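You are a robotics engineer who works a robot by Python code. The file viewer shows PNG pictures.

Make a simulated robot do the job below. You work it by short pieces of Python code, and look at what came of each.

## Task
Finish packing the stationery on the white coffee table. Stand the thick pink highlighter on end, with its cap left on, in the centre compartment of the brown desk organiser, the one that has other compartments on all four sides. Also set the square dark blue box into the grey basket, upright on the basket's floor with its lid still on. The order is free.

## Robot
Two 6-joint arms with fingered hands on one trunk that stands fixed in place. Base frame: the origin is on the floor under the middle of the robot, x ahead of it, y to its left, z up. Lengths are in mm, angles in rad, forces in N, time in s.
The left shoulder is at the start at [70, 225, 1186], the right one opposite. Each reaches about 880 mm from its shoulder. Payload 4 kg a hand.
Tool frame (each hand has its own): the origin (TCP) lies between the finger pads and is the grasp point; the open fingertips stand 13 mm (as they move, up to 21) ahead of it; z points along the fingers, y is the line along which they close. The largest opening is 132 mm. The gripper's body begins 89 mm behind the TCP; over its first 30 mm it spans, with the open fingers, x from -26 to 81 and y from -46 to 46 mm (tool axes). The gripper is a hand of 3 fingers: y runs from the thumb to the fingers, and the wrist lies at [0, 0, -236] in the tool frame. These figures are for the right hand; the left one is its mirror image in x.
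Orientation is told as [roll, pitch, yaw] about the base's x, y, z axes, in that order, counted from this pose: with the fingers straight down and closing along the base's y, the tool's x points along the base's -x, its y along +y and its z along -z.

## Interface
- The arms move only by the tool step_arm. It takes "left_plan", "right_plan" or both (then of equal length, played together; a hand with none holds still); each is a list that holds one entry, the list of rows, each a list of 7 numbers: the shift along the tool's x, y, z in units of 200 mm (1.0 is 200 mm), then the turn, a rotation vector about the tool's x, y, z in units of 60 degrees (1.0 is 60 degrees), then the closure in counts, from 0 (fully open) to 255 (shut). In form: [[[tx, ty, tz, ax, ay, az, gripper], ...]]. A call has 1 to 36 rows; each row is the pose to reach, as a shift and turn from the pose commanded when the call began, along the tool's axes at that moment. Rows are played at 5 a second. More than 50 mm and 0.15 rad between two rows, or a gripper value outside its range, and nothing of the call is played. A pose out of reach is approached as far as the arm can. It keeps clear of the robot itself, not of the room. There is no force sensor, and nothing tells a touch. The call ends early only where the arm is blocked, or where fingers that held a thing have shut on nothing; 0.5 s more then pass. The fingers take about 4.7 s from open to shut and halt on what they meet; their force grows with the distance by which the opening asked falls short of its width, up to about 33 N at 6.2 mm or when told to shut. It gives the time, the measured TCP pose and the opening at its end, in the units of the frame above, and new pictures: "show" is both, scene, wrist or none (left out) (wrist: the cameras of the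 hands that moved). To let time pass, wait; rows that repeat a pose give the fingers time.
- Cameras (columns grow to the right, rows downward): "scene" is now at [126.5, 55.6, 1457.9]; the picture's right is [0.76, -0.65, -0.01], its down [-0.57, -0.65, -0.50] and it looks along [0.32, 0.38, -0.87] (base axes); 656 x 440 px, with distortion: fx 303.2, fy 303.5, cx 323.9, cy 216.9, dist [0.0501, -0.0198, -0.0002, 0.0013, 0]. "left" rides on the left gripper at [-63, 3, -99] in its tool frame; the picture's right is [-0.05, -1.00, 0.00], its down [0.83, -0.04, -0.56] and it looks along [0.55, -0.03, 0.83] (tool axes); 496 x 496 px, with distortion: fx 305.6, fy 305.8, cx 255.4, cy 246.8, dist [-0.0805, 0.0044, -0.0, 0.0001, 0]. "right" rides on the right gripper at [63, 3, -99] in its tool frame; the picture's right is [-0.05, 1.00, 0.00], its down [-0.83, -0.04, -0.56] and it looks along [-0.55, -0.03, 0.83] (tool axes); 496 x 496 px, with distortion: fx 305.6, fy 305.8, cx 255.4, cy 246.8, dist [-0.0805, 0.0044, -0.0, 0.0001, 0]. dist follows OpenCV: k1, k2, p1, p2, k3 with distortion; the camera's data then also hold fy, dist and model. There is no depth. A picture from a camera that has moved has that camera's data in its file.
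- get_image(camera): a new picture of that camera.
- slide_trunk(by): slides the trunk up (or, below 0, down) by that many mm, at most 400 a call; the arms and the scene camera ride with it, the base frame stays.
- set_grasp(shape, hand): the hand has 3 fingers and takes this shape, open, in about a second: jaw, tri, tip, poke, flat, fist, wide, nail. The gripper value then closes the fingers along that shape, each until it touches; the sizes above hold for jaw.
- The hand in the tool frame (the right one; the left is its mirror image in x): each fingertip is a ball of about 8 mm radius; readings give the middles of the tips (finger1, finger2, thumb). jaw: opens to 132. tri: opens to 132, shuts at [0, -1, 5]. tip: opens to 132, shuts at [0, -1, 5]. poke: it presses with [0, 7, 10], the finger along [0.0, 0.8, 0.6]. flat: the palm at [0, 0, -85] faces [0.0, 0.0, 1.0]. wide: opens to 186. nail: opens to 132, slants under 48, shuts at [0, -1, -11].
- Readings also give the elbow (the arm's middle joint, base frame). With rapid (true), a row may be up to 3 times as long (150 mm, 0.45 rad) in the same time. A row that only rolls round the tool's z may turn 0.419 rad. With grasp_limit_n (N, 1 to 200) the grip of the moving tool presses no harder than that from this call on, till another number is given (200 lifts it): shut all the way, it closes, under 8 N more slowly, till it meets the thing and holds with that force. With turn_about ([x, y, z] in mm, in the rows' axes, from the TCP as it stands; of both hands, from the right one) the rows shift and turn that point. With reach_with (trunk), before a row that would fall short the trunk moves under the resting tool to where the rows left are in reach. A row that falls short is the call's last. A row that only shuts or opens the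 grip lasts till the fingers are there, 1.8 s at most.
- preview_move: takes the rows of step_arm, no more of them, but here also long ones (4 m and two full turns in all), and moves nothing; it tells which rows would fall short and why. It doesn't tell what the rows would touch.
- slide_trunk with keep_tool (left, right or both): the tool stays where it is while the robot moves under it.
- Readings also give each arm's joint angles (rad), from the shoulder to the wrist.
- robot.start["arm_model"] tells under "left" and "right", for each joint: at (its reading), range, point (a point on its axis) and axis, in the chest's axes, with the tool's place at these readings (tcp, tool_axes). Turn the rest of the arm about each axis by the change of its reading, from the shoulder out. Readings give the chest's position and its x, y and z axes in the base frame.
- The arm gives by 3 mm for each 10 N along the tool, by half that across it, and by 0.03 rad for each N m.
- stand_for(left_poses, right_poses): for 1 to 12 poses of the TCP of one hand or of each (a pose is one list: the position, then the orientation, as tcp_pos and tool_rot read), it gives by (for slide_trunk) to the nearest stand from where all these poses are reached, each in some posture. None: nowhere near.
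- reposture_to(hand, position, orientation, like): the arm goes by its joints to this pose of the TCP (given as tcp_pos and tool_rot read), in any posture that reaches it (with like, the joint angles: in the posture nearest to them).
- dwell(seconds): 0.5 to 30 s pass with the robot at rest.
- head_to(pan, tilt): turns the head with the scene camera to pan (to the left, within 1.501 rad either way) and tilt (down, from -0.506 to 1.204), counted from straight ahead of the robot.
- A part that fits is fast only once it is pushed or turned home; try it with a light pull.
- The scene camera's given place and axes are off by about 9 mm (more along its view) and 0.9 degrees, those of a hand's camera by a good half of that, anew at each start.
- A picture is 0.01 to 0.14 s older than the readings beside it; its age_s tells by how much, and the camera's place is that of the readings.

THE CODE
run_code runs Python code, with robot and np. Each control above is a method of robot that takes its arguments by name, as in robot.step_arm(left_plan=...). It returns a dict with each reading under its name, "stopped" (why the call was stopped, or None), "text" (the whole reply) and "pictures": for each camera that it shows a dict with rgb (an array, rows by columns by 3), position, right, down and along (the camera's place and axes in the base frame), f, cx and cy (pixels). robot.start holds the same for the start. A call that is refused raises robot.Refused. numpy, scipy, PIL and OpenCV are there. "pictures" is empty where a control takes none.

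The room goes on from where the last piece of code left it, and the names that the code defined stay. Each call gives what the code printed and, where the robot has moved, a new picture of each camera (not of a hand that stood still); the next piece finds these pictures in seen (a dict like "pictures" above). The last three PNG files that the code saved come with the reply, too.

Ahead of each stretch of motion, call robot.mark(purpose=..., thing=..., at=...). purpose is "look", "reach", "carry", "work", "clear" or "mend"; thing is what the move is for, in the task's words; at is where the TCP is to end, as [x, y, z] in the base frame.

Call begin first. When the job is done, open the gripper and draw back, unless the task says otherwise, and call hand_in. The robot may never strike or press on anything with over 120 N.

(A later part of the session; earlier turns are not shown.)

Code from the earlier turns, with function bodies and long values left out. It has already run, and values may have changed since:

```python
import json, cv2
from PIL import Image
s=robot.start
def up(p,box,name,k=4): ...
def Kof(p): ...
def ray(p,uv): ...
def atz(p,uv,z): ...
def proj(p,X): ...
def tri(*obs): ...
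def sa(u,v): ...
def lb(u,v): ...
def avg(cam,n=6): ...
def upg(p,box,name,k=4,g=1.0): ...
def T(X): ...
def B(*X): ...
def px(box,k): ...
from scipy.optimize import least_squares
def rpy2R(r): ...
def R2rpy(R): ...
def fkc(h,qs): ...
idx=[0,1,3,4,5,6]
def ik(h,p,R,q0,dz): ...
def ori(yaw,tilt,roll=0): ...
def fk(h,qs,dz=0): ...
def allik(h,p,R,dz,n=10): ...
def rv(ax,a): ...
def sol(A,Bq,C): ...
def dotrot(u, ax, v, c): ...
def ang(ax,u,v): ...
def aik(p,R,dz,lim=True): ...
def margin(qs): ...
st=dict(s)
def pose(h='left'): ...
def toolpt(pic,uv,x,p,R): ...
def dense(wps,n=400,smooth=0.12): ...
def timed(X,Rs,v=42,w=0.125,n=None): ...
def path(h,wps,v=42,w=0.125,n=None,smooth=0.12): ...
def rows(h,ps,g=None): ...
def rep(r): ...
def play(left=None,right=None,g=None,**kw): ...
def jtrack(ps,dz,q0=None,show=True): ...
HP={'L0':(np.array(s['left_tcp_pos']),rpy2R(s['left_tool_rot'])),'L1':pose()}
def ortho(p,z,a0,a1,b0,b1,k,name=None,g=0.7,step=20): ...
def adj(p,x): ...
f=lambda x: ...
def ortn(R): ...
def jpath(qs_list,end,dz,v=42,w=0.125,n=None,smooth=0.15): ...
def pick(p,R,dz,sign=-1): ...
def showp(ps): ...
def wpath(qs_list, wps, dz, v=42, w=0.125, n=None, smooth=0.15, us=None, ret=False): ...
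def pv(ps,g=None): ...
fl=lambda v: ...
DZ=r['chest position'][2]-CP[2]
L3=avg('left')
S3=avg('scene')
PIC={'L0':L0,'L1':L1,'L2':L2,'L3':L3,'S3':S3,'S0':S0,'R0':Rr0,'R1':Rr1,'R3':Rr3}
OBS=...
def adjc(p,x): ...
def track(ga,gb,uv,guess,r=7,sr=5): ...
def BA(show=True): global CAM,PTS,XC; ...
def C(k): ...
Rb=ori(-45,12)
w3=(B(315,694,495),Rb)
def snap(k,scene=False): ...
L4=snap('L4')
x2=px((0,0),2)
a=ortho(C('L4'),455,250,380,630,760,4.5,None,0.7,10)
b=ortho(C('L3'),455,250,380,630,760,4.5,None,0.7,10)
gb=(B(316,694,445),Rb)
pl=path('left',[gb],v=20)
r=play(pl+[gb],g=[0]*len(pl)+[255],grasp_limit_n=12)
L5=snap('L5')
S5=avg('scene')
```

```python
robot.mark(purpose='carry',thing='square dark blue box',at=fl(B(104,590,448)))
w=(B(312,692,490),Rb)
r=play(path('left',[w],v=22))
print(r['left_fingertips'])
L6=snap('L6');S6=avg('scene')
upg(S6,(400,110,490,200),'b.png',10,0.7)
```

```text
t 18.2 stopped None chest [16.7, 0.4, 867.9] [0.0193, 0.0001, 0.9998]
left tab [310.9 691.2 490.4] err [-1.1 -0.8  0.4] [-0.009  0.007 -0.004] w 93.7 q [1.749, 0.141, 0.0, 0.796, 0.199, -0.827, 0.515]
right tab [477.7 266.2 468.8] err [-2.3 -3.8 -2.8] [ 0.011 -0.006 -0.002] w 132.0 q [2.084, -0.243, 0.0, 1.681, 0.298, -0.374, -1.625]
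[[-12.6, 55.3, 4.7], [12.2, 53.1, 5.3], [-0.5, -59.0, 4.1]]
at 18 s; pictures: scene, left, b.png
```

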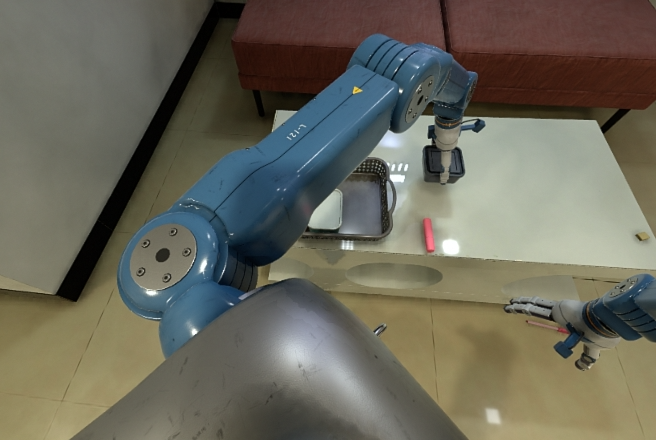

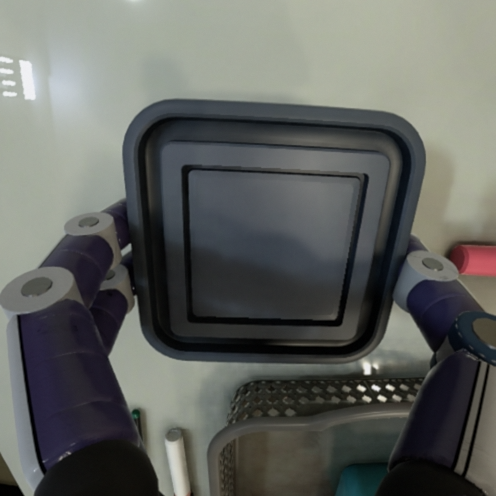

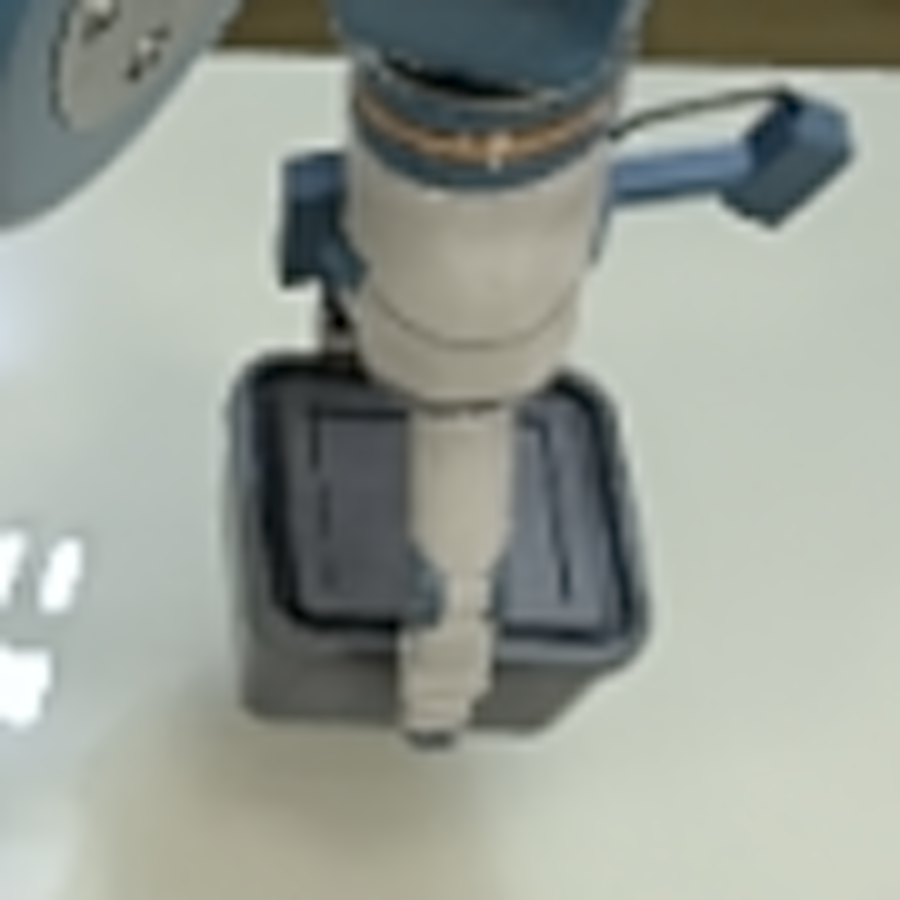

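```python
Rb2=ori(-44,12)
pl=path('left',[(B(290,682,556),Rb),(B(118,597,556),Rb2),(B(106,592,528),Rb2)],v=36,smooth=0.15);jtrack(pl,DZ);t=pv(pl);print(t)
if t.startswith('every'):
    r=play(pl)
    L7=snap('L7');S7=avg('scene')
    upg(S7,(250,110,490,260),'a.png',5,0.7)
    a=ortho(C('L7'),486,-60,200,470,730,2.5,None,0.7,20);b=ortho(C('L7'),pose()[0][2]+11,-60,200,470,730,2.5,None,0.7,20)
    Image.fromarray(np.hstack([a,b])).save('b.png')
```

```text
[308. 690. 502.] [ 1.81  0.15  0.88  0.19 -0.79  0.51] 0.55 elbow [ 94. 478. 905.]
[300. 687. 526.] [ 1.9   0.16  0.98  0.17 -0.77  0.51] 0.56 elbow [ 87. 477. 933.]
[282. 678. 552.] [ 2.02  0.19  1.14  0.14 -0.74  0.51] 0.59 elbow [ 72. 475. 970.]
[252. 663. 556.] [ 2.11  0.24  1.33  0.1  -0.64  0.5 ] 0.64 elbow [ 51. 476. 996.]
[221. 648. 556.] [ 2.19  0.3   1.49  0.02 -0.56  0.51] 0.7 elbow [  27.  479. 1015.]
[191. 633. 556.] [ 2.26  0.37  1.63 -0.1  -0.49  0.57] 0.7 elbow [  -2.  482. 1029.]
[160. 618. 556.] [ 2.33  0.47  1.75 -0.29 -0.43  0.69] 0.63 elbow [ -37.  487. 1038.]
[129. 603. 554.] [ 2.4   0.59  1.87 -0.58 -0.41  0.89] 0.57 elbow [ -79.  493. 1039.]
[112. 594. 539.] [ 2.4   0.67  1.91 -0.77 -0.38  1.02] 0.57 elbow [-100.  500. 1028.]
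[106. 592. 528.] [ 2.38  0.69  1.92 -0.83 -0.36  1.05] 0.59 elbow [-103.  504. 1021.]
every row is in reach
t 21.3 stopped None chest [16.7, 0.5, 867.9] [0.0193, 0.0001, 0.9998]
left tab [106.  593.2 526.5] err [-0.   1.2 -1.5] [-0.011  0.    -0.   ] w 93.7 q [2.361, 0.677, 0.0, 1.904, -0.766, -0.361, 0.997]
right tab [477.7 266.3 468.8] err [-2.3 -3.7 -2.8] [ 0.011 -0.006 -0.002] w 132.0 q [2.084, -0.243, 0.0, 1.681, 0.298, -0.374, -1.625]
at 21 s; pictures: scene, left, a.png, b.png
```

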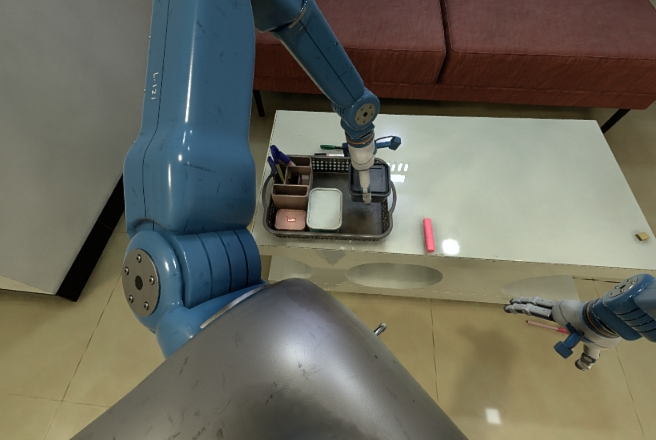

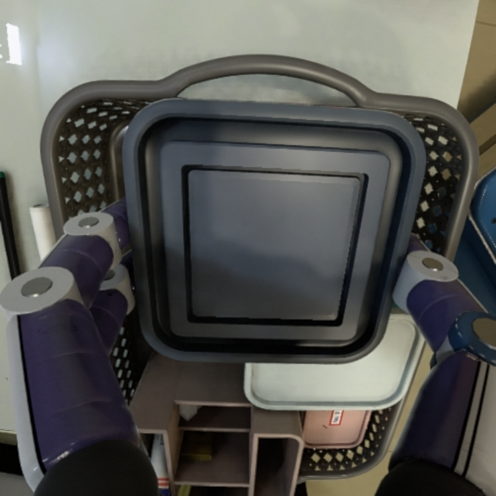

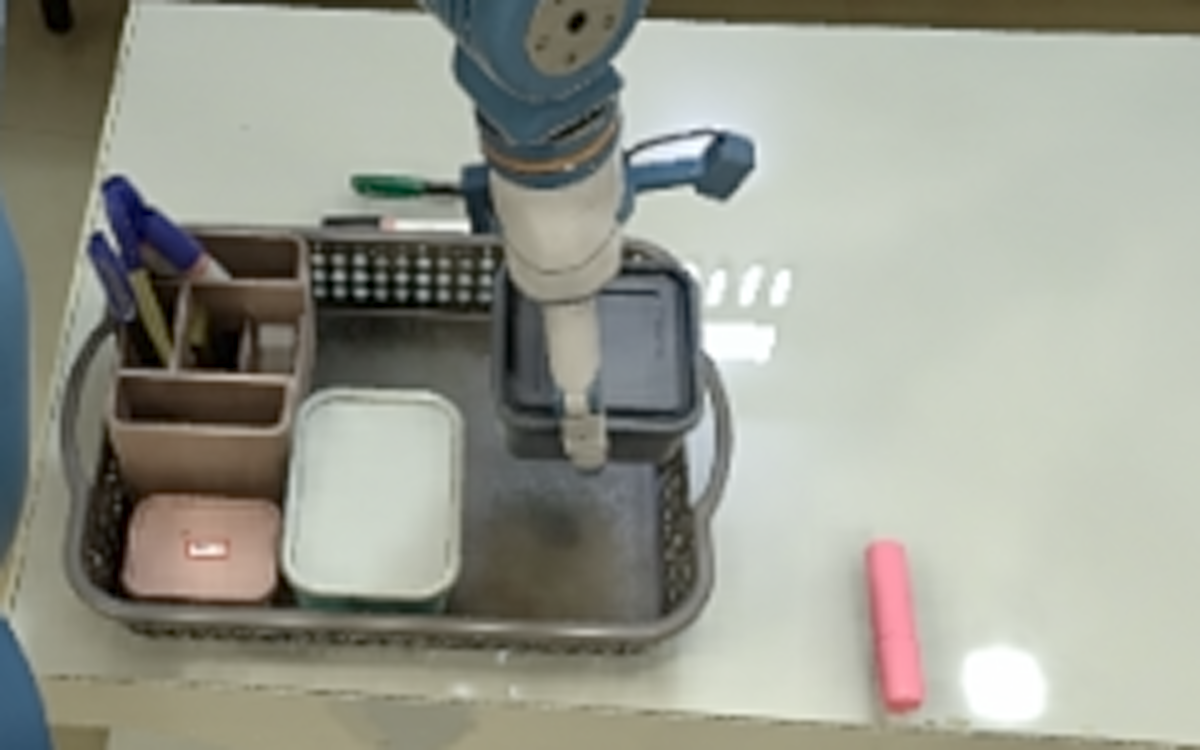

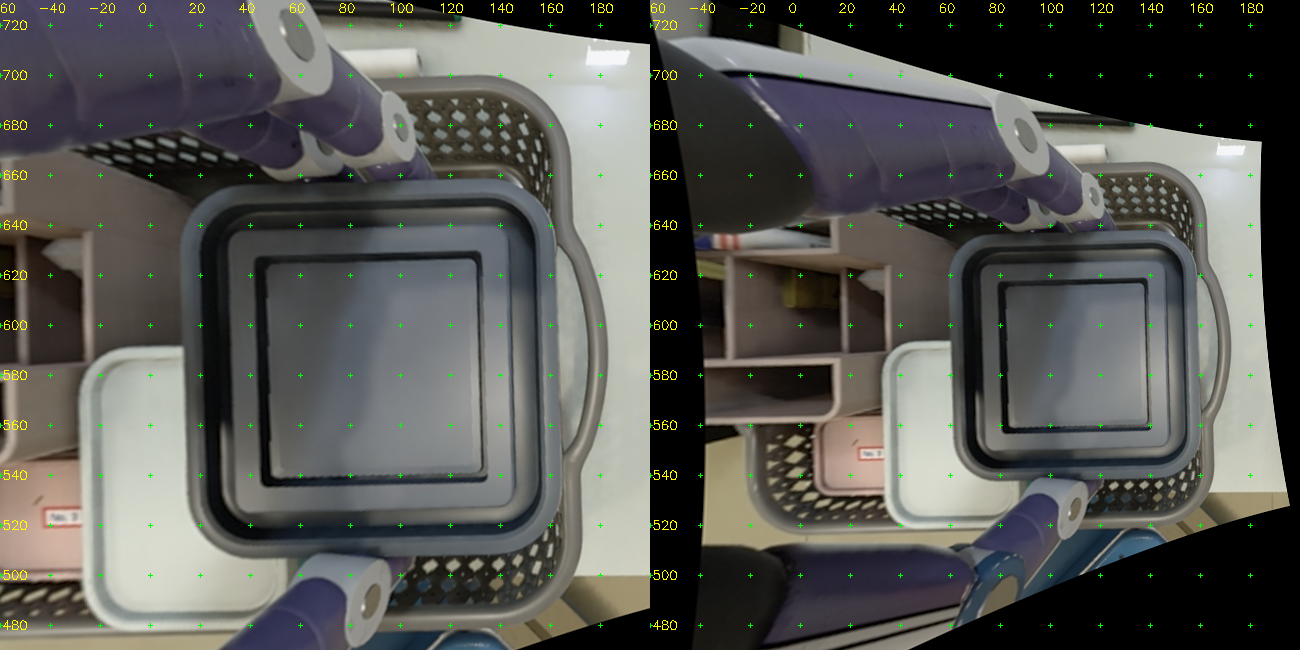

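```python
upg(L7,(130,350,400,496),'a.png',4,0.7)
def multi(ks,z,box,k,name,g=0.7,step=10,vert=False):
    ims=[ortho(C(kk),z,*box,k,None,g,step) for kk in ks];Image.fromarray(np.vstack(ims) if vert else np.hstack(ims)).save(name)
multi(['L1','L3','L7','S3'],473,(-60,200,540,620),4,'b.png',vert=True)
multi(['L1','L3','L7','S3'],408,(90,190,450,720),3,'c.png',step=20)
```

```text
at 21 s; pictures: a.png, b.png, c.png
```

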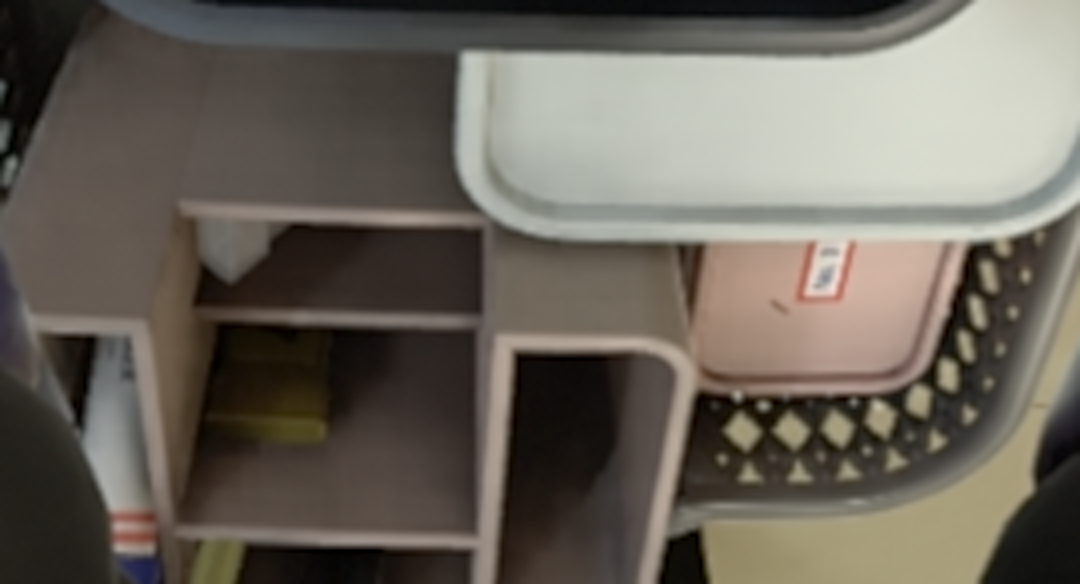

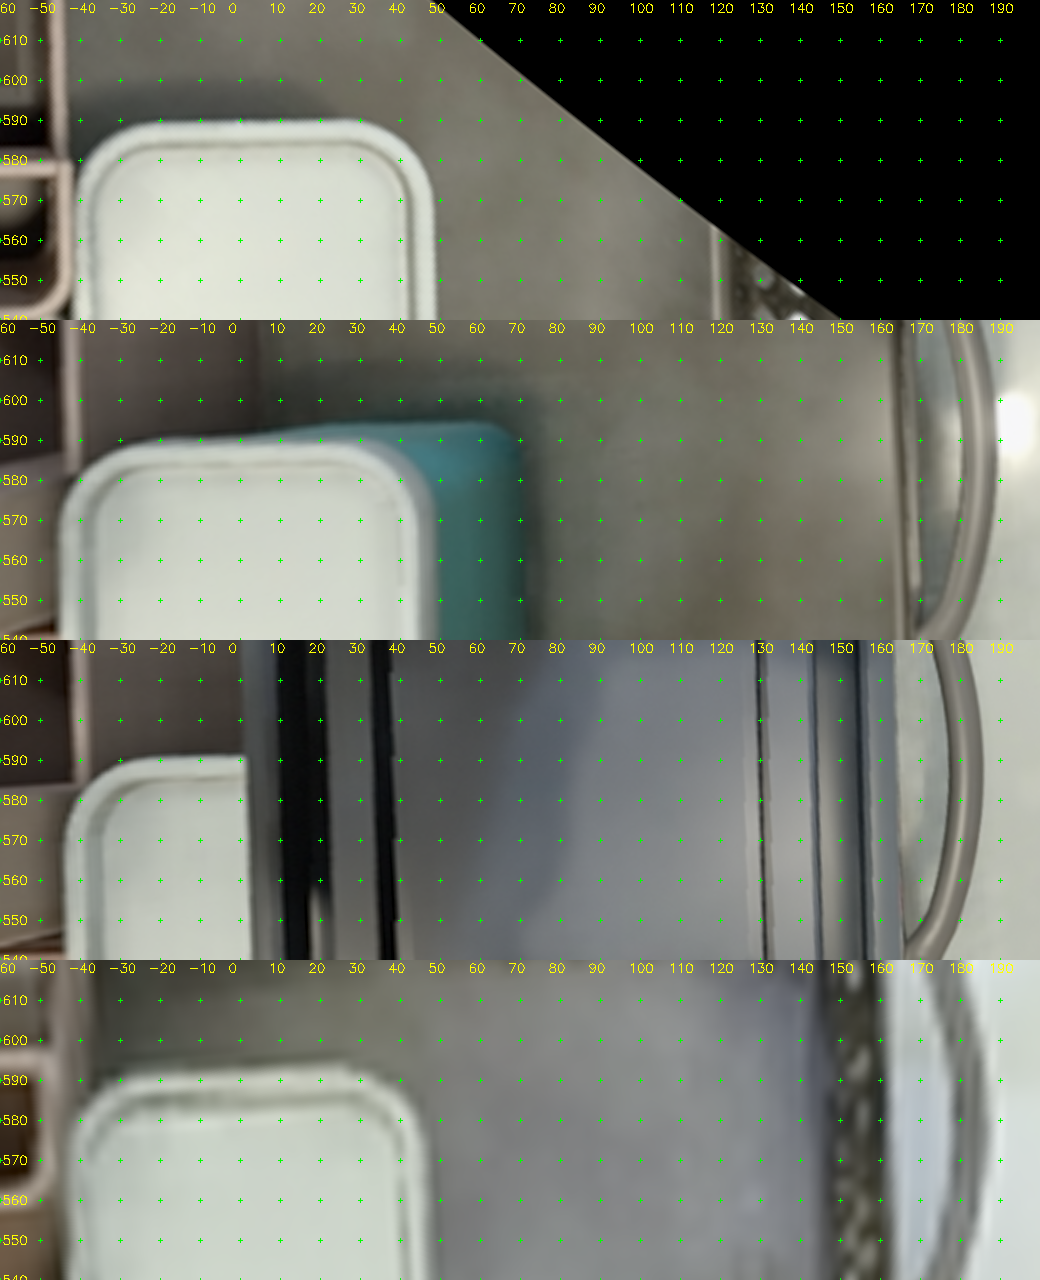

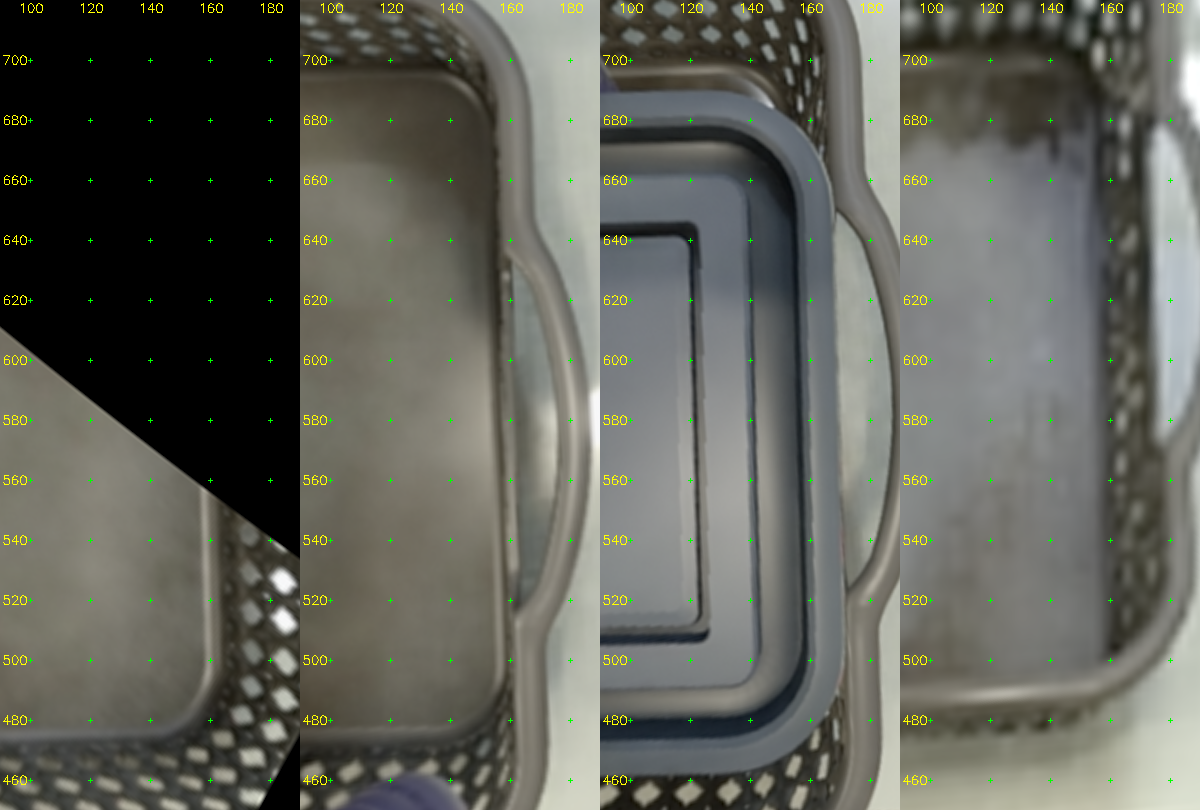

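```python
wb=(B(101.5,595,446.5),Rb2)
pl=path('left',[(B(101.5,595,508),Rb2),wb],v=17);jtrack(pl,DZ);t=pv(pl);print(t)
if t.startswith('every'):
    robot.mark(purpose='carry',thing='square dark blue box',at=fl(wb[0]))
    r=play(pl);print(r['left_fingertips'])
    L8=snap('L8');S8=avg('scene')
    upg(S8,(250,110,490,260),'a.png',5,0.7)
    gr=lambda p:cv2.cvtColor(p['rgb'],cv2.COLOR_RGB2GRAY)
    for u in[(185,167),(366,176),(189,320),(340,323)]: print(np.array(track(gr(L7),gr(L8),u,u)[0])-u)
```

```text
[105. 593. 522.] [ 2.36  0.69  1.91 -0.82 -0.35  1.04] 0.6 elbow [-101.  506. 1018.]
[102. 594. 511.] [ 2.33  0.69  1.9  -0.81 -0.33  1.03] 0.61 elbow [ -97.  509. 1011.]
[102. 595. 495.] [ 2.27  0.67  1.88 -0.77 -0.29  0.99] 0.64 elbow [ -87.  514. 1002.]
[102. 595. 480.] [ 2.22  0.65  1.86 -0.71 -0.25  0.94] 0.66 elbow [-76. 517. 992.]
[102. 595. 464.] [ 2.16  0.63  1.83 -0.62 -0.21  0.86] 0.68 elbow [-65. 520. 982.]
[102. 595. 452.] [ 2.12  0.61  1.81 -0.54 -0.18  0.78] 0.7 elbow [-57. 522. 974.]
[102. 595. 446.] [ 2.1   0.6   1.8  -0.49 -0.17  0.73] 0.71 elbow [-53. 523. 970.]
every row is in reach
t 23.1 stopped None chest [16.7, 0.4, 867.9] [0.0192, 0.0001, 0.9998]
left tab [102.  594.7 446.1] err [ 0.5 -0.3 -0.4] [-0.013  0.    -0.001] w 93.7 q [2.098, 0.602, 0.0, 1.791, -0.412, -0.183, 0.661]
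right tab [477.7 266.3 468.9] err [-2.3 -3.7 -2.7] [ 0.011 -0.006 -0.002] w 132.0 q [2.084, -0.243, 0.0, 1.681, 0.298, -0.374, -1.625]
[[-12.6, 55.3, 4.7], [12.2, 53.1, 5.3], [-0.5, -59.0, 4.1]]
[ 0.15 -0.15]
[0.15 0.05]
[0.15 0.15]
[-0.15  0.25]
at 23 s; pictures: scene, left, a.png
```

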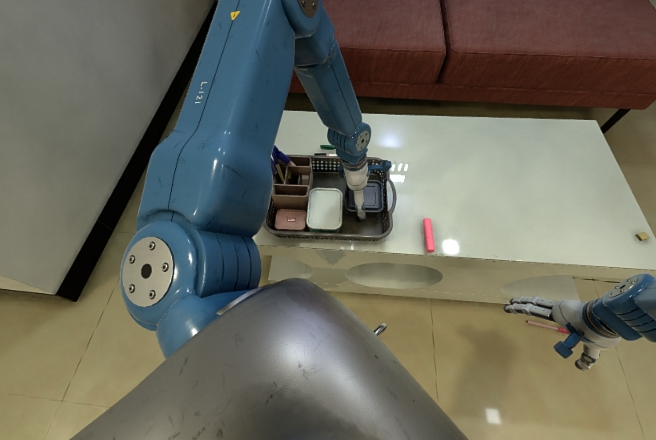

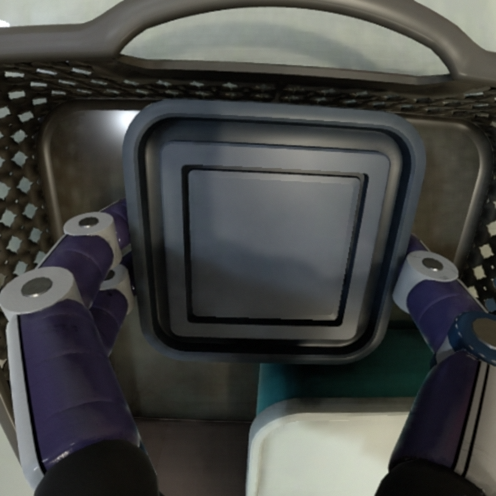

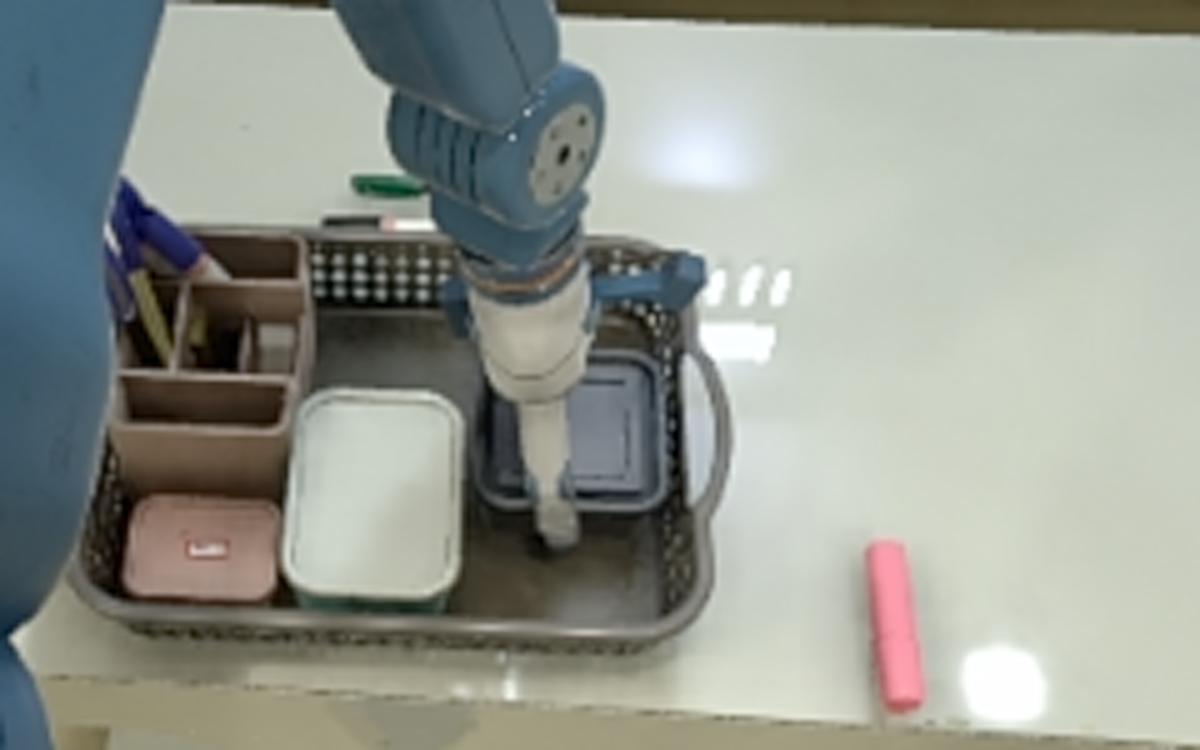

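```python
def pinkpts(p,near,thr=None,k=4):
    a=p.get('rgbf',p['rgb']).astype(np.float32);u=proj(p,near)[0]
    sc=cv2.resize(a[...,0]-a[...,1],None,fx=k,fy=k,interpolation=cv2.INTER_CUBIC)
    m=(sc>(thr or 55)).astype(np.uint8);cs=[c[:,0] for c in cv2.findContours(m,cv2.RETR_EXTERNAL,cv2.CHAIN_APPROX_NONE)[0] if len(c)>60]
    c=min(cs,key=lambda c:np.linalg.norm((c+.5)/k-.5-u,axis=1).min());return (c+.5)/k-.5
th=np.linspace(0,2*np.pi,48,endpoint=False)
def hlmodel(Lh,W,H,e=2.5):
    cx=np.sign(np.cos(th))*np.abs(np.cos(th))**(2/e);cz=np.sign(np.sin(th))*np.abs(np.sin(th))**(2/e)
    return np.concatenate([np.stack([cx*(W/2-d),np.full(48,sg*(Lh/2-l)),cz*(H/2-d)],1) for sg in(-1,1) for d,l in((1.2,0),(0,2))])
DIRS=np.stack([np.cos(np.linspace(0,2*np.pi,72,endpoint=False)),np.sin(np.linspace(0,2*np.pi,72,endpoint=False))])
def fithl(ks,free):
    cs={k:pinkpts(PIC[k],B(272,500,415)) for k in ks};D={}
    for k in ks:
        v=np.linalg.svd(cs[k]-cs[k].mean(0),full_matrices=False)[2][1];D[k]=np.c_[DIRS,np.array([v]*6+[-v]*6).T]
    sup={k:(cs[k]@D[k]).max(0) for k in ks}
    def f(x):
        M=B(hlmodel(*x[4:8])@rv([0,0,1],x[3]).T+x[:3]);o=[]
        for i,k in enumerate(ks):
            o.append(((proj(C(k),M)+x[8+2*i:10+2*i])@D[k]).max(0)-sup[k]);o.append(x[8+2*i:10+2*i]*(0.5 if k in free else 3))
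        return np.concatenate(o+[[(x[7]-2.5)]])
    r=least_squares(f,np.r_[272,500,415,0,100,22,15,2.5,np.zeros(2*len(ks))]);print(r.x.round(2),np.std(r.fun));return r.x
hx=fithl(['L3','R0','R1','S3'],['R0','R1','S3'])
```

```text
[275.77 499.95 427.41   0.    92.4   19.2   20.22   2.38  -0.12  -0.28  -1.85  -0.24  -1.7    0.54   0.31   1.12] 0.47607961056279374
at 23 s; pictures: none, as the robot has not moved
```

```python
def yt(R):
    z=R[:,2];return np.degrees(np.arctan2(z[1],z[0])).round(),np.degrees(np.arccos(-z[2])).round()
for tau in(0,-5,-8):
    for z in(420,490,540):
        print(tau,z,[x[idx].round(2).tolist() for x in aik(B(273,469,z),ori(-135,tau),DZ) if x[1]<1.4])
for y in(60,70,80,90):
  for t in(85,90): print('org',y,t,[[o[idx].round(2).tolist() for o in aik(B(-92,594,z),ori(y,t),DZ) if o[5]<0 and o[1]<1.4] for z in(520,590)])
Rh=ori(-135,-3)
pl=path('left',[(B(101.5,595,530),Rb2),(B(250,485,540),ori(-125,0)),(B(273,470,480),Rh)],v=40,w=0.14);Q=jtrack(pl,DZ);print(pv(pl))
```

```text
0 420 [[1.94, -0.25, 1.58, 0.25, -0.34, -0.79]]
0 490 [[2.14, -0.28, 1.7, -2.79, 0.43, 2.27], [2.14, -0.28, 1.7, 0.35, -0.43, -0.87]]
0 540 [[2.28, -0.3, 1.75, -2.76, 0.52, 2.25], [2.28, -0.3, 1.75, 0.39, -0.52, -0.89]]
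-5 420 [[1.96, -0.31, 1.63, 0.12, -0.26, -0.62]]
-5 490 [[2.16, -0.35, 1.75, -2.82, 0.35, 2.35], [2.16, -0.35, 1.75, 0.32, -0.35, -0.79]]
-5 540 [[2.31, -0.37, 1.8, -2.75, 0.44, 2.29], [2.31, -0.37, 1.8, 0.39, -0.44, -0.85]]
-8 420 [[1.97, -0.34, 1.65, -0.01, -0.21, -0.45]]
-8 490 [[2.18, -0.39, 1.77, -2.85, 0.3, 2.42], [2.18, -0.39, 1.77, 0.29, -0.3, -0.73]]
-8 540 []
org 60 85 [[[1.53, 0.32, 2.13, -2.36, -1.93, -1.13]], []]
org 60 90 [[[1.47, 0.28, 2.06, -2.29, -1.97, -1.1]], []]
org 70 85 [[[1.58, 0.2, 2.07, -2.1, -1.75, -1.13]], [[1.8, 0.29, 2.29, -2.16, -1.83, -1.18]]]
org 70 90 [[[1.52, 0.18, 2.01, -2.05, -1.81, -1.12]], [[1.73, 0.26, 2.23, -2.1, -1.88, -1.15]]]
org 80 85 [[[1.62, 0.13, 1.99, -1.89, -1.61, -1.2]], [[1.84, 0.18, 2.2, -1.91, -1.66, -1.23]]]
org 80 90 [[[1.56, 0.12, 1.93, -1.84, -1.68, -1.2]], [[1.78, 0.16, 2.15, -1.87, -1.72, -1.21]]]
org 90 85 [[[1.65, 0.1, 1.9, -1.69, -1.52, -1.31]], [[1.87, 0.13, 2.1, -1.71, -1.55, -1.33]]]
org 90 90 [[[1.59, 0.09, 1.83, -1.66, -1.59, -1.31]], [[1.81, 0.12, 2.04, -1.68, -1.62, -1.32]]]
[102. 595. 460.] [ 2.15  0.62  1.82 -0.6  -0.2   0.84] 0.69 elbow [-63. 521. 980.]
[102. 595. 488.] [ 2.25  0.66  1.87 -0.75 -0.27  0.96] 0.65 elbow [-82. 515. 997.]
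[107. 591. 524.] [ 2.36  0.67  1.91 -0.79 -0.36  0.98] 0.6 elbow [ -96.  505. 1020.]
[120. 581. 531.] [ 2.36  0.59  1.92 -0.67 -0.35  0.8 ] 0.59 elbow [ -73.  497. 1031.]
[134. 571. 532.] [ 2.34  0.5   1.92 -0.52 -0.34  0.6 ] 0.6 elbow [ -46.  489. 1038.]
[148. 561. 533.] [ 2.33  0.41  1.91 -0.38 -0.34  0.41] 0.6 elbow [ -20.  479. 1043.]
[161. 551. 534.] [ 2.32  0.32  1.9  -0.25 -0.35  0.22] 0.61 elbow [   6.  467. 1047.]
[175. 541. 535.] [ 2.31  0.23  1.89 -0.13 -0.36  0.04] 0.62 elbow [  30.  454. 1049.]
[188. 531. 536.] [ 2.3   0.15  1.88 -0.02 -0.37 -0.12] 0.55 elbow [  53.  438. 1051.]
[202. 521. 537.] [ 2.3   0.07  1.86  0.07 -0.39 -0.27] 0.47 elbow [  74.  422. 1051.]
[215. 511. 538.] [ 2.29 -0.01  1.85  0.15 -0.41 -0.41] 0.39 elbow [  94.  404. 1051.]
[229. 501. 539.] [ 2.29 -0.09  1.83  0.22 -0.44 -0.54] 0.31 elbow [ 111.  386. 1049.]
[243. 490. 537.] [ 2.28 -0.17  1.81  0.27 -0.46 -0.65] 0.23 elbow [ 128.  368. 1045.]
[258. 480. 517.] [ 2.23 -0.25  1.77  0.31 -0.43 -0.75] 0.15 elbow [ 148.  355. 1027.]
[268. 473. 493.] [ 2.16 -0.29  1.73  0.32 -0.39 -0.8 ] 0.11 elbow [ 163.  349. 1007.]
[273. 470. 480.] [ 2.13 -0.31  1.71  0.32 -0.37 -0.81] 0.09 elbow [169. 348. 997.]
every row is in reach
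at 23 s; pictures: scene
```

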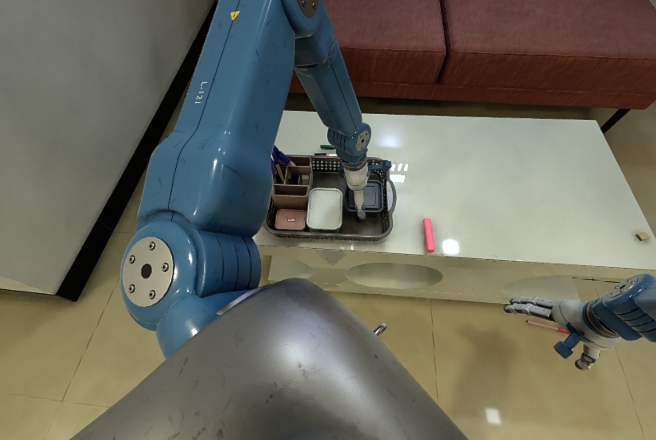

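```python
wu=(B(103,594,515),Rb2)
robot.mark(purpose='clear',thing='square dark blue box',at=fl(wu[0]))
pl=[wb]+path('left',[wu],v=30)
r=play(pl,g=16);print(r['left_fingertips'])
L9=snap('L9');S9=avg('scene')
upg(S9,(250,110,490,260),'a.png',5,0.7)
multi(['L8','L9'],455,(30,190,510,680),3.5,'b.png',step=20)
```

```text
t 25.6 stopped None chest [16.7, 0.4, 867.9] [0.0192, 0.0, 0.9998]
left tab [102.9 593.8 515.5] err [-0.1 -0.2  0.5] [-0.011  0.    -0.   ] w 124.0 q [2.328, 0.682, 0.0, 1.894, -0.773, -0.337, 0.991]
right tab [477.8 266.2 468.8] err [-2.2 -3.8 -2.8] [ 0.011 -0.006 -0.002] w 132.0 q [2.082, -0.243, 0.0, 1.681, 0.298, -0.374, -1.625]
[[-12.2, 70.3, 5.7], [11.6, 69.7, 4.5], [0.1, -70.7, 4.6]]
at 26 s; pictures: scene, left, a.png, b.png
```

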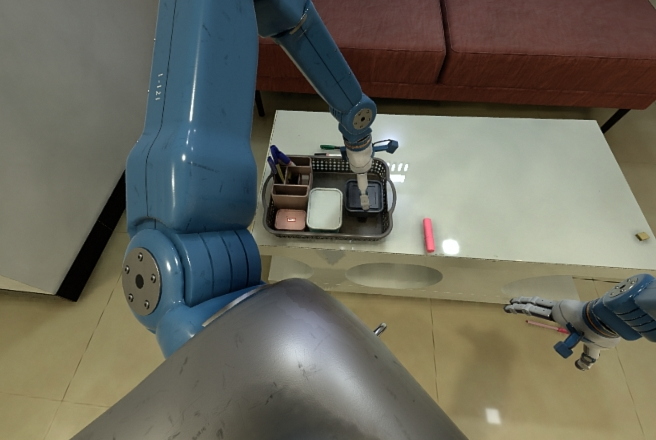

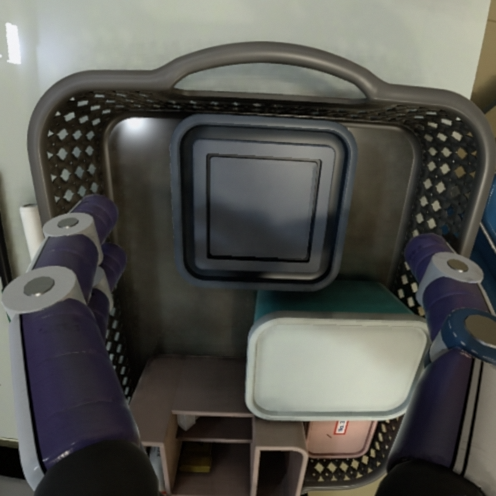

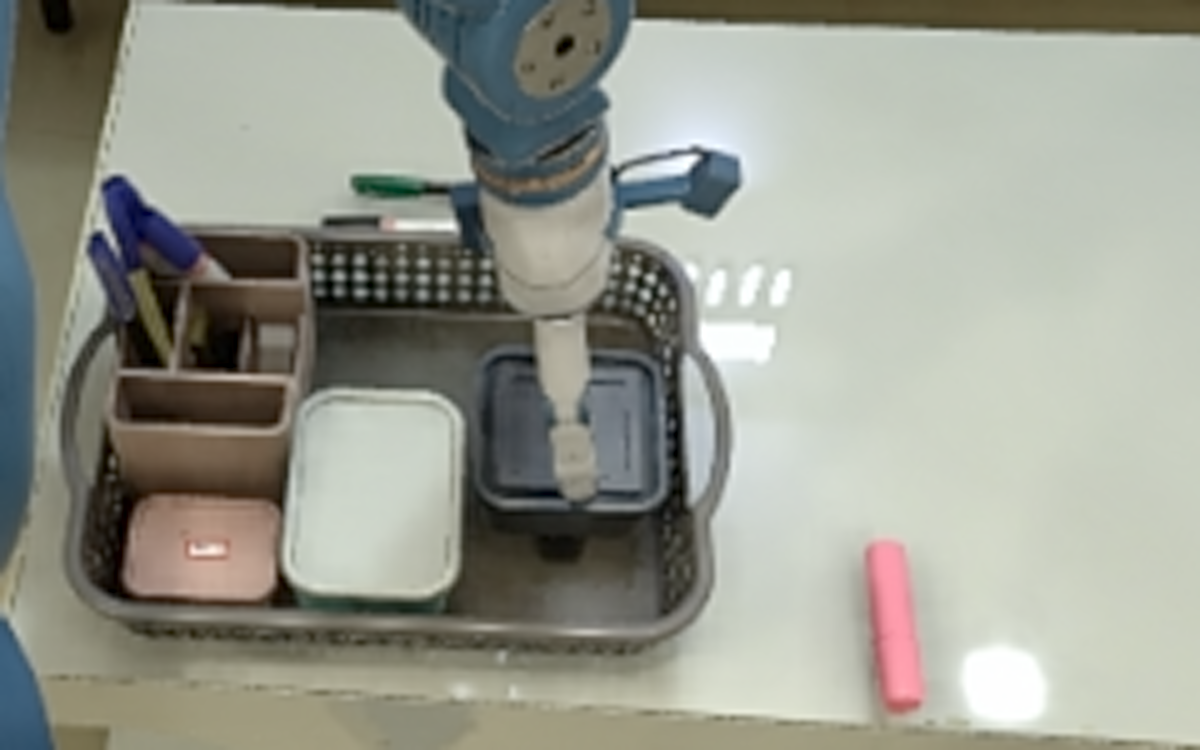

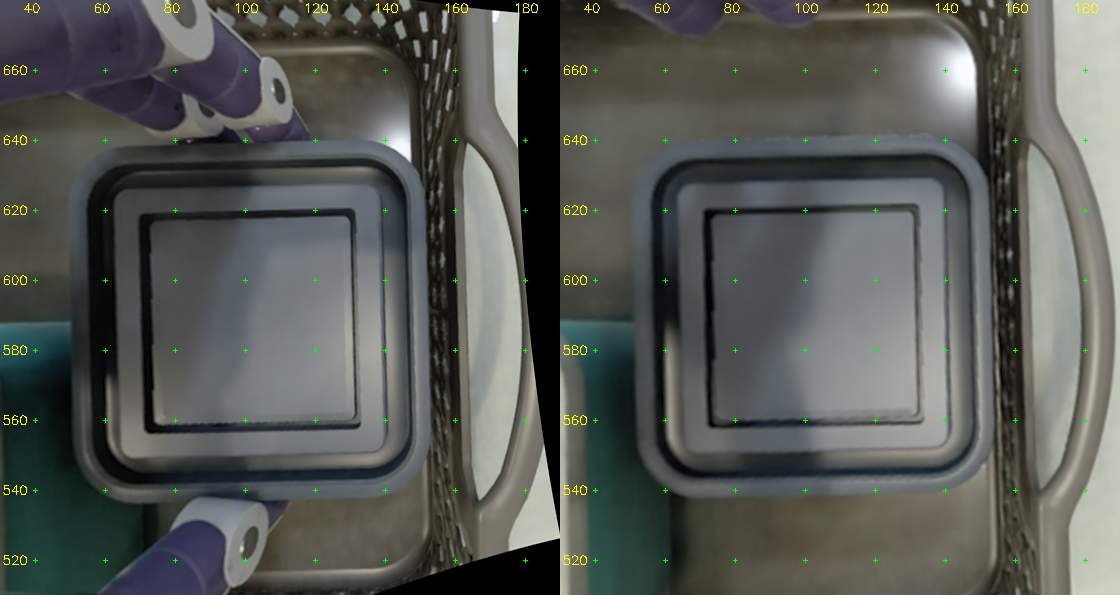

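```python
Rh=ori(-135,-3)
wp=(B(275,471,470),Rh)
pl=path('left',[(B(130,575,535),ori(-58,10)),(B(255,486,530),ori(-124,0)),wp],v=40,w=0.135);Q=jtrack(pl,DZ);g=np.minimum(158,16+np.arange(1,len(pl)+1)*11.5);t=pv(pl,g);print(t)
if t.startswith('every'):
    robot.mark(purpose='reach',thing='thick pink highlighter',at=fl(B(275,470,422)))
    r=play(pl,g=g);print(r['left_fingertips'])
    L10=snap('L10');S10=avg('scene')
    upg(L10,(0,0,496,496),'a.png',2,0.8)
```

```text
[108. 590. 519.] [ 2.34  0.66  1.9  -0.76 -0.34  0.95] 0.61 elbow [ -90.  506. 1018.]
[119. 583. 527.] [ 2.35  0.59  1.9  -0.63 -0.36  0.79] 0.61 elbow [ -73.  499. 1027.]
[133. 573. 534.] [ 2.34  0.5   1.9  -0.48 -0.37  0.59] 0.62 elbow [ -47.  490. 1037.]
[148. 562. 534.] [ 2.33  0.41  1.89 -0.34 -0.37  0.4 ] 0.62 elbow [ -20.  480. 1042.]
[162. 552. 534.] [ 2.31  0.32  1.88 -0.22 -0.37  0.22] 0.63 elbow [   7.  468. 1045.]
[176. 542. 533.] [ 2.3   0.23  1.87 -0.1  -0.38  0.05] 0.63 elbow [  32.  455. 1046.]
[190. 532. 533.] [ 2.29  0.15  1.86 -0.   -0.39 -0.11] 0.55 elbow [  56.  440. 1047.]
[205. 522. 532.] [ 2.28  0.06  1.84  0.08 -0.4  -0.26] 0.46 elbow [  78.  424. 1046.]
[219. 512. 531.] [ 2.27 -0.02  1.82  0.16 -0.42 -0.39] 0.38 elbow [  98.  407. 1044.]
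[233. 502. 531.] [ 2.26 -0.1   1.8   0.22 -0.44 -0.51] 0.3 elbow [ 115.  389. 1041.]
[247. 491. 529.] [ 2.25 -0.17  1.78  0.27 -0.46 -0.63] 0.23 elbow [ 132.  371. 1037.]
[261. 481. 510.] [ 2.2  -0.24  1.74  0.3  -0.43 -0.73] 0.16 elbow [ 151.  358. 1020.]
[271. 474. 483.] [ 2.13 -0.29  1.71  0.3  -0.38 -0.77] 0.11 elbow [165. 354. 999.]
[275. 471. 470.] [ 2.1  -0.31  1.69  0.29 -0.36 -0.79] 0.1 elbow [171. 352. 988.]
every row is in reach
t 29.3 stopped None chest [16.7, 0.4, 867.9] [0.0192, 0.0, 0.9998]
left tab [272.9 472.9 468.5] err [-2.1  1.9 -1.5] [ 0.002  0.006 -0.003] w 51.0 q [2.087, -0.302, 0.0, 1.682, 0.269, -0.356, -0.77]
right tab [477.8 266.2 468.9] err [-2.2 -3.8 -2.7] [ 0.011 -0.006 -0.002] w 132.0 q [2.084, -0.243, 0.0, 1.681, 0.298, -0.374, -1.625]
[[-11.6, 33.6, 5.3], [12.2, 33.2, 4.9], [1.0, -34.5, 4.3]]
at 29 s; pictures: scene, left, a.png
```

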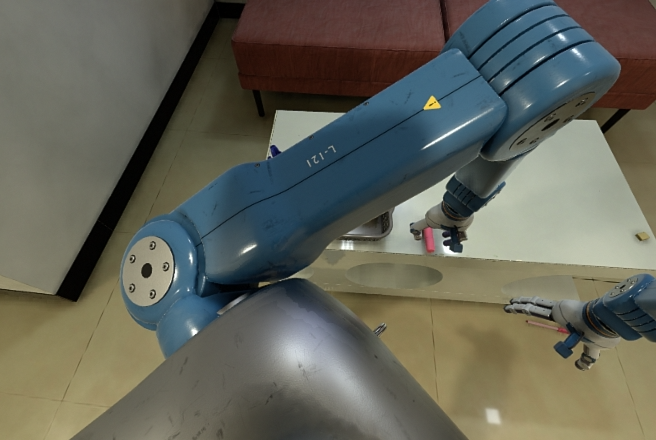

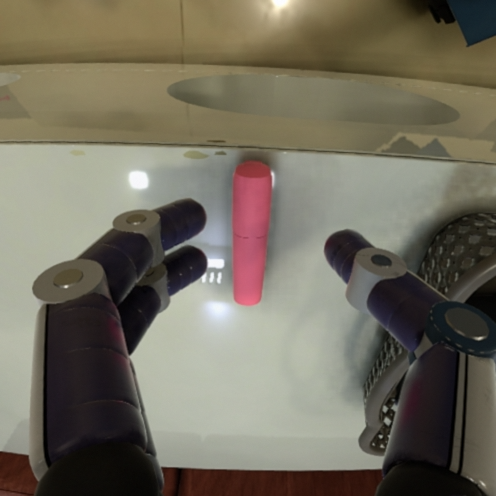

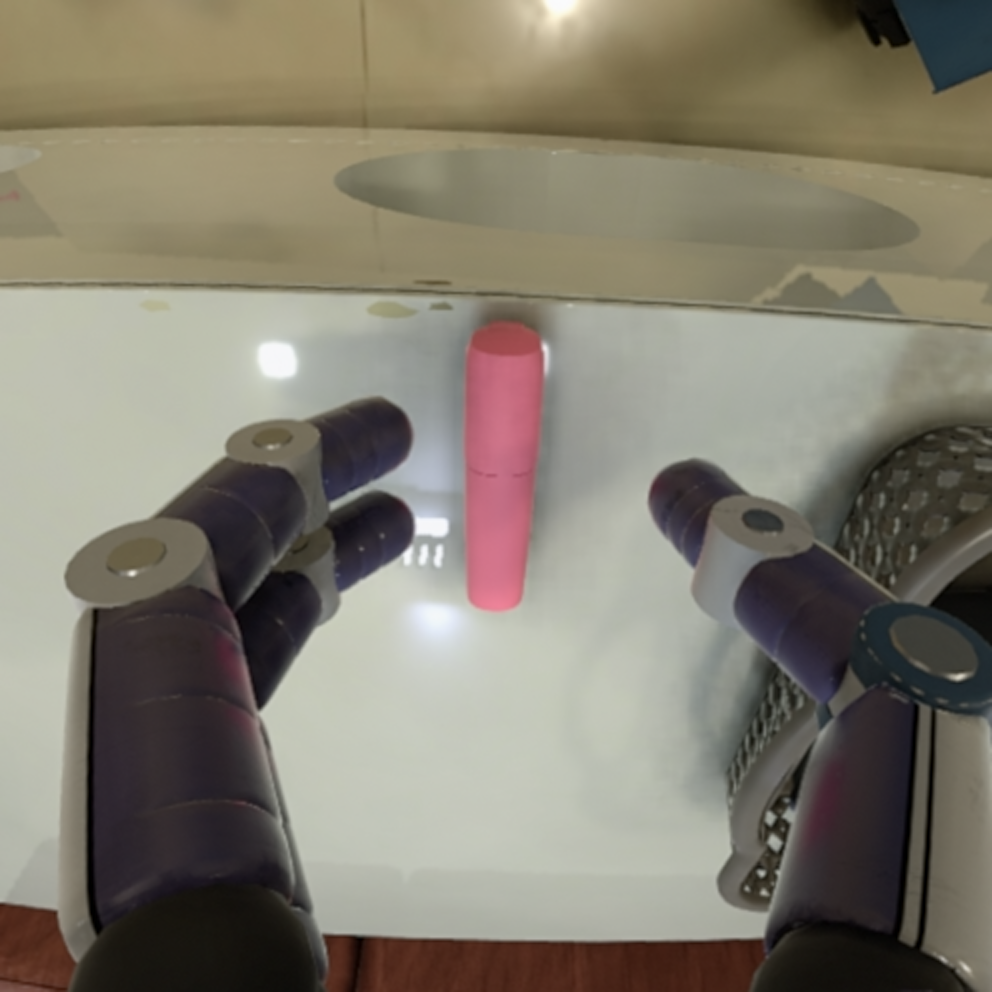

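```python
TIPS={'L10':np.array(st['left_fingertips']),'L4':np.array(s['left_fingertips'])}
def overlay(k,cam,box,kk,name,pts=None,rad=8):
    a=PIC[k]['rgbf'][box[1]:box[3],box[0]:box[2]];a=cv2.resize(a,None,fx=kk,fy=kk,interpolation=cv2.INTER_CUBIC);a=(255*(np.clip(a,0,255)/255)**.6).astype(np.uint8).copy()
    p,R=HP[k]
    for t in TIPS[k]:
        c=p+R@t;d=c-cam['position'];d/=np.linalg.norm(d);e=np.cross(d,[0,0,1]);e/=np.linalg.norm(e);f=np.cross(d,e)
        for u in proj(cam,c+rad*(np.outer(np.cos(th),e)+np.outer(np.sin(th),f))):
            cv2.circle(a,(int((u[0]+.5-box[0])*kk),int((u[1]+.5-box[1])*kk)),1,(0,255,0),-1)
    Image.fromarray(a).save(name)
overlay('L10',C('L10'),(160,140,400,320),5,'a.png')
upg(L3,(425,55,475,115),'b.png',12)
upg(L9,(130,350,400,496),'c.png',4,0.7)
```

```text
at 29 s; pictures: a.png, b.png, c.png
```

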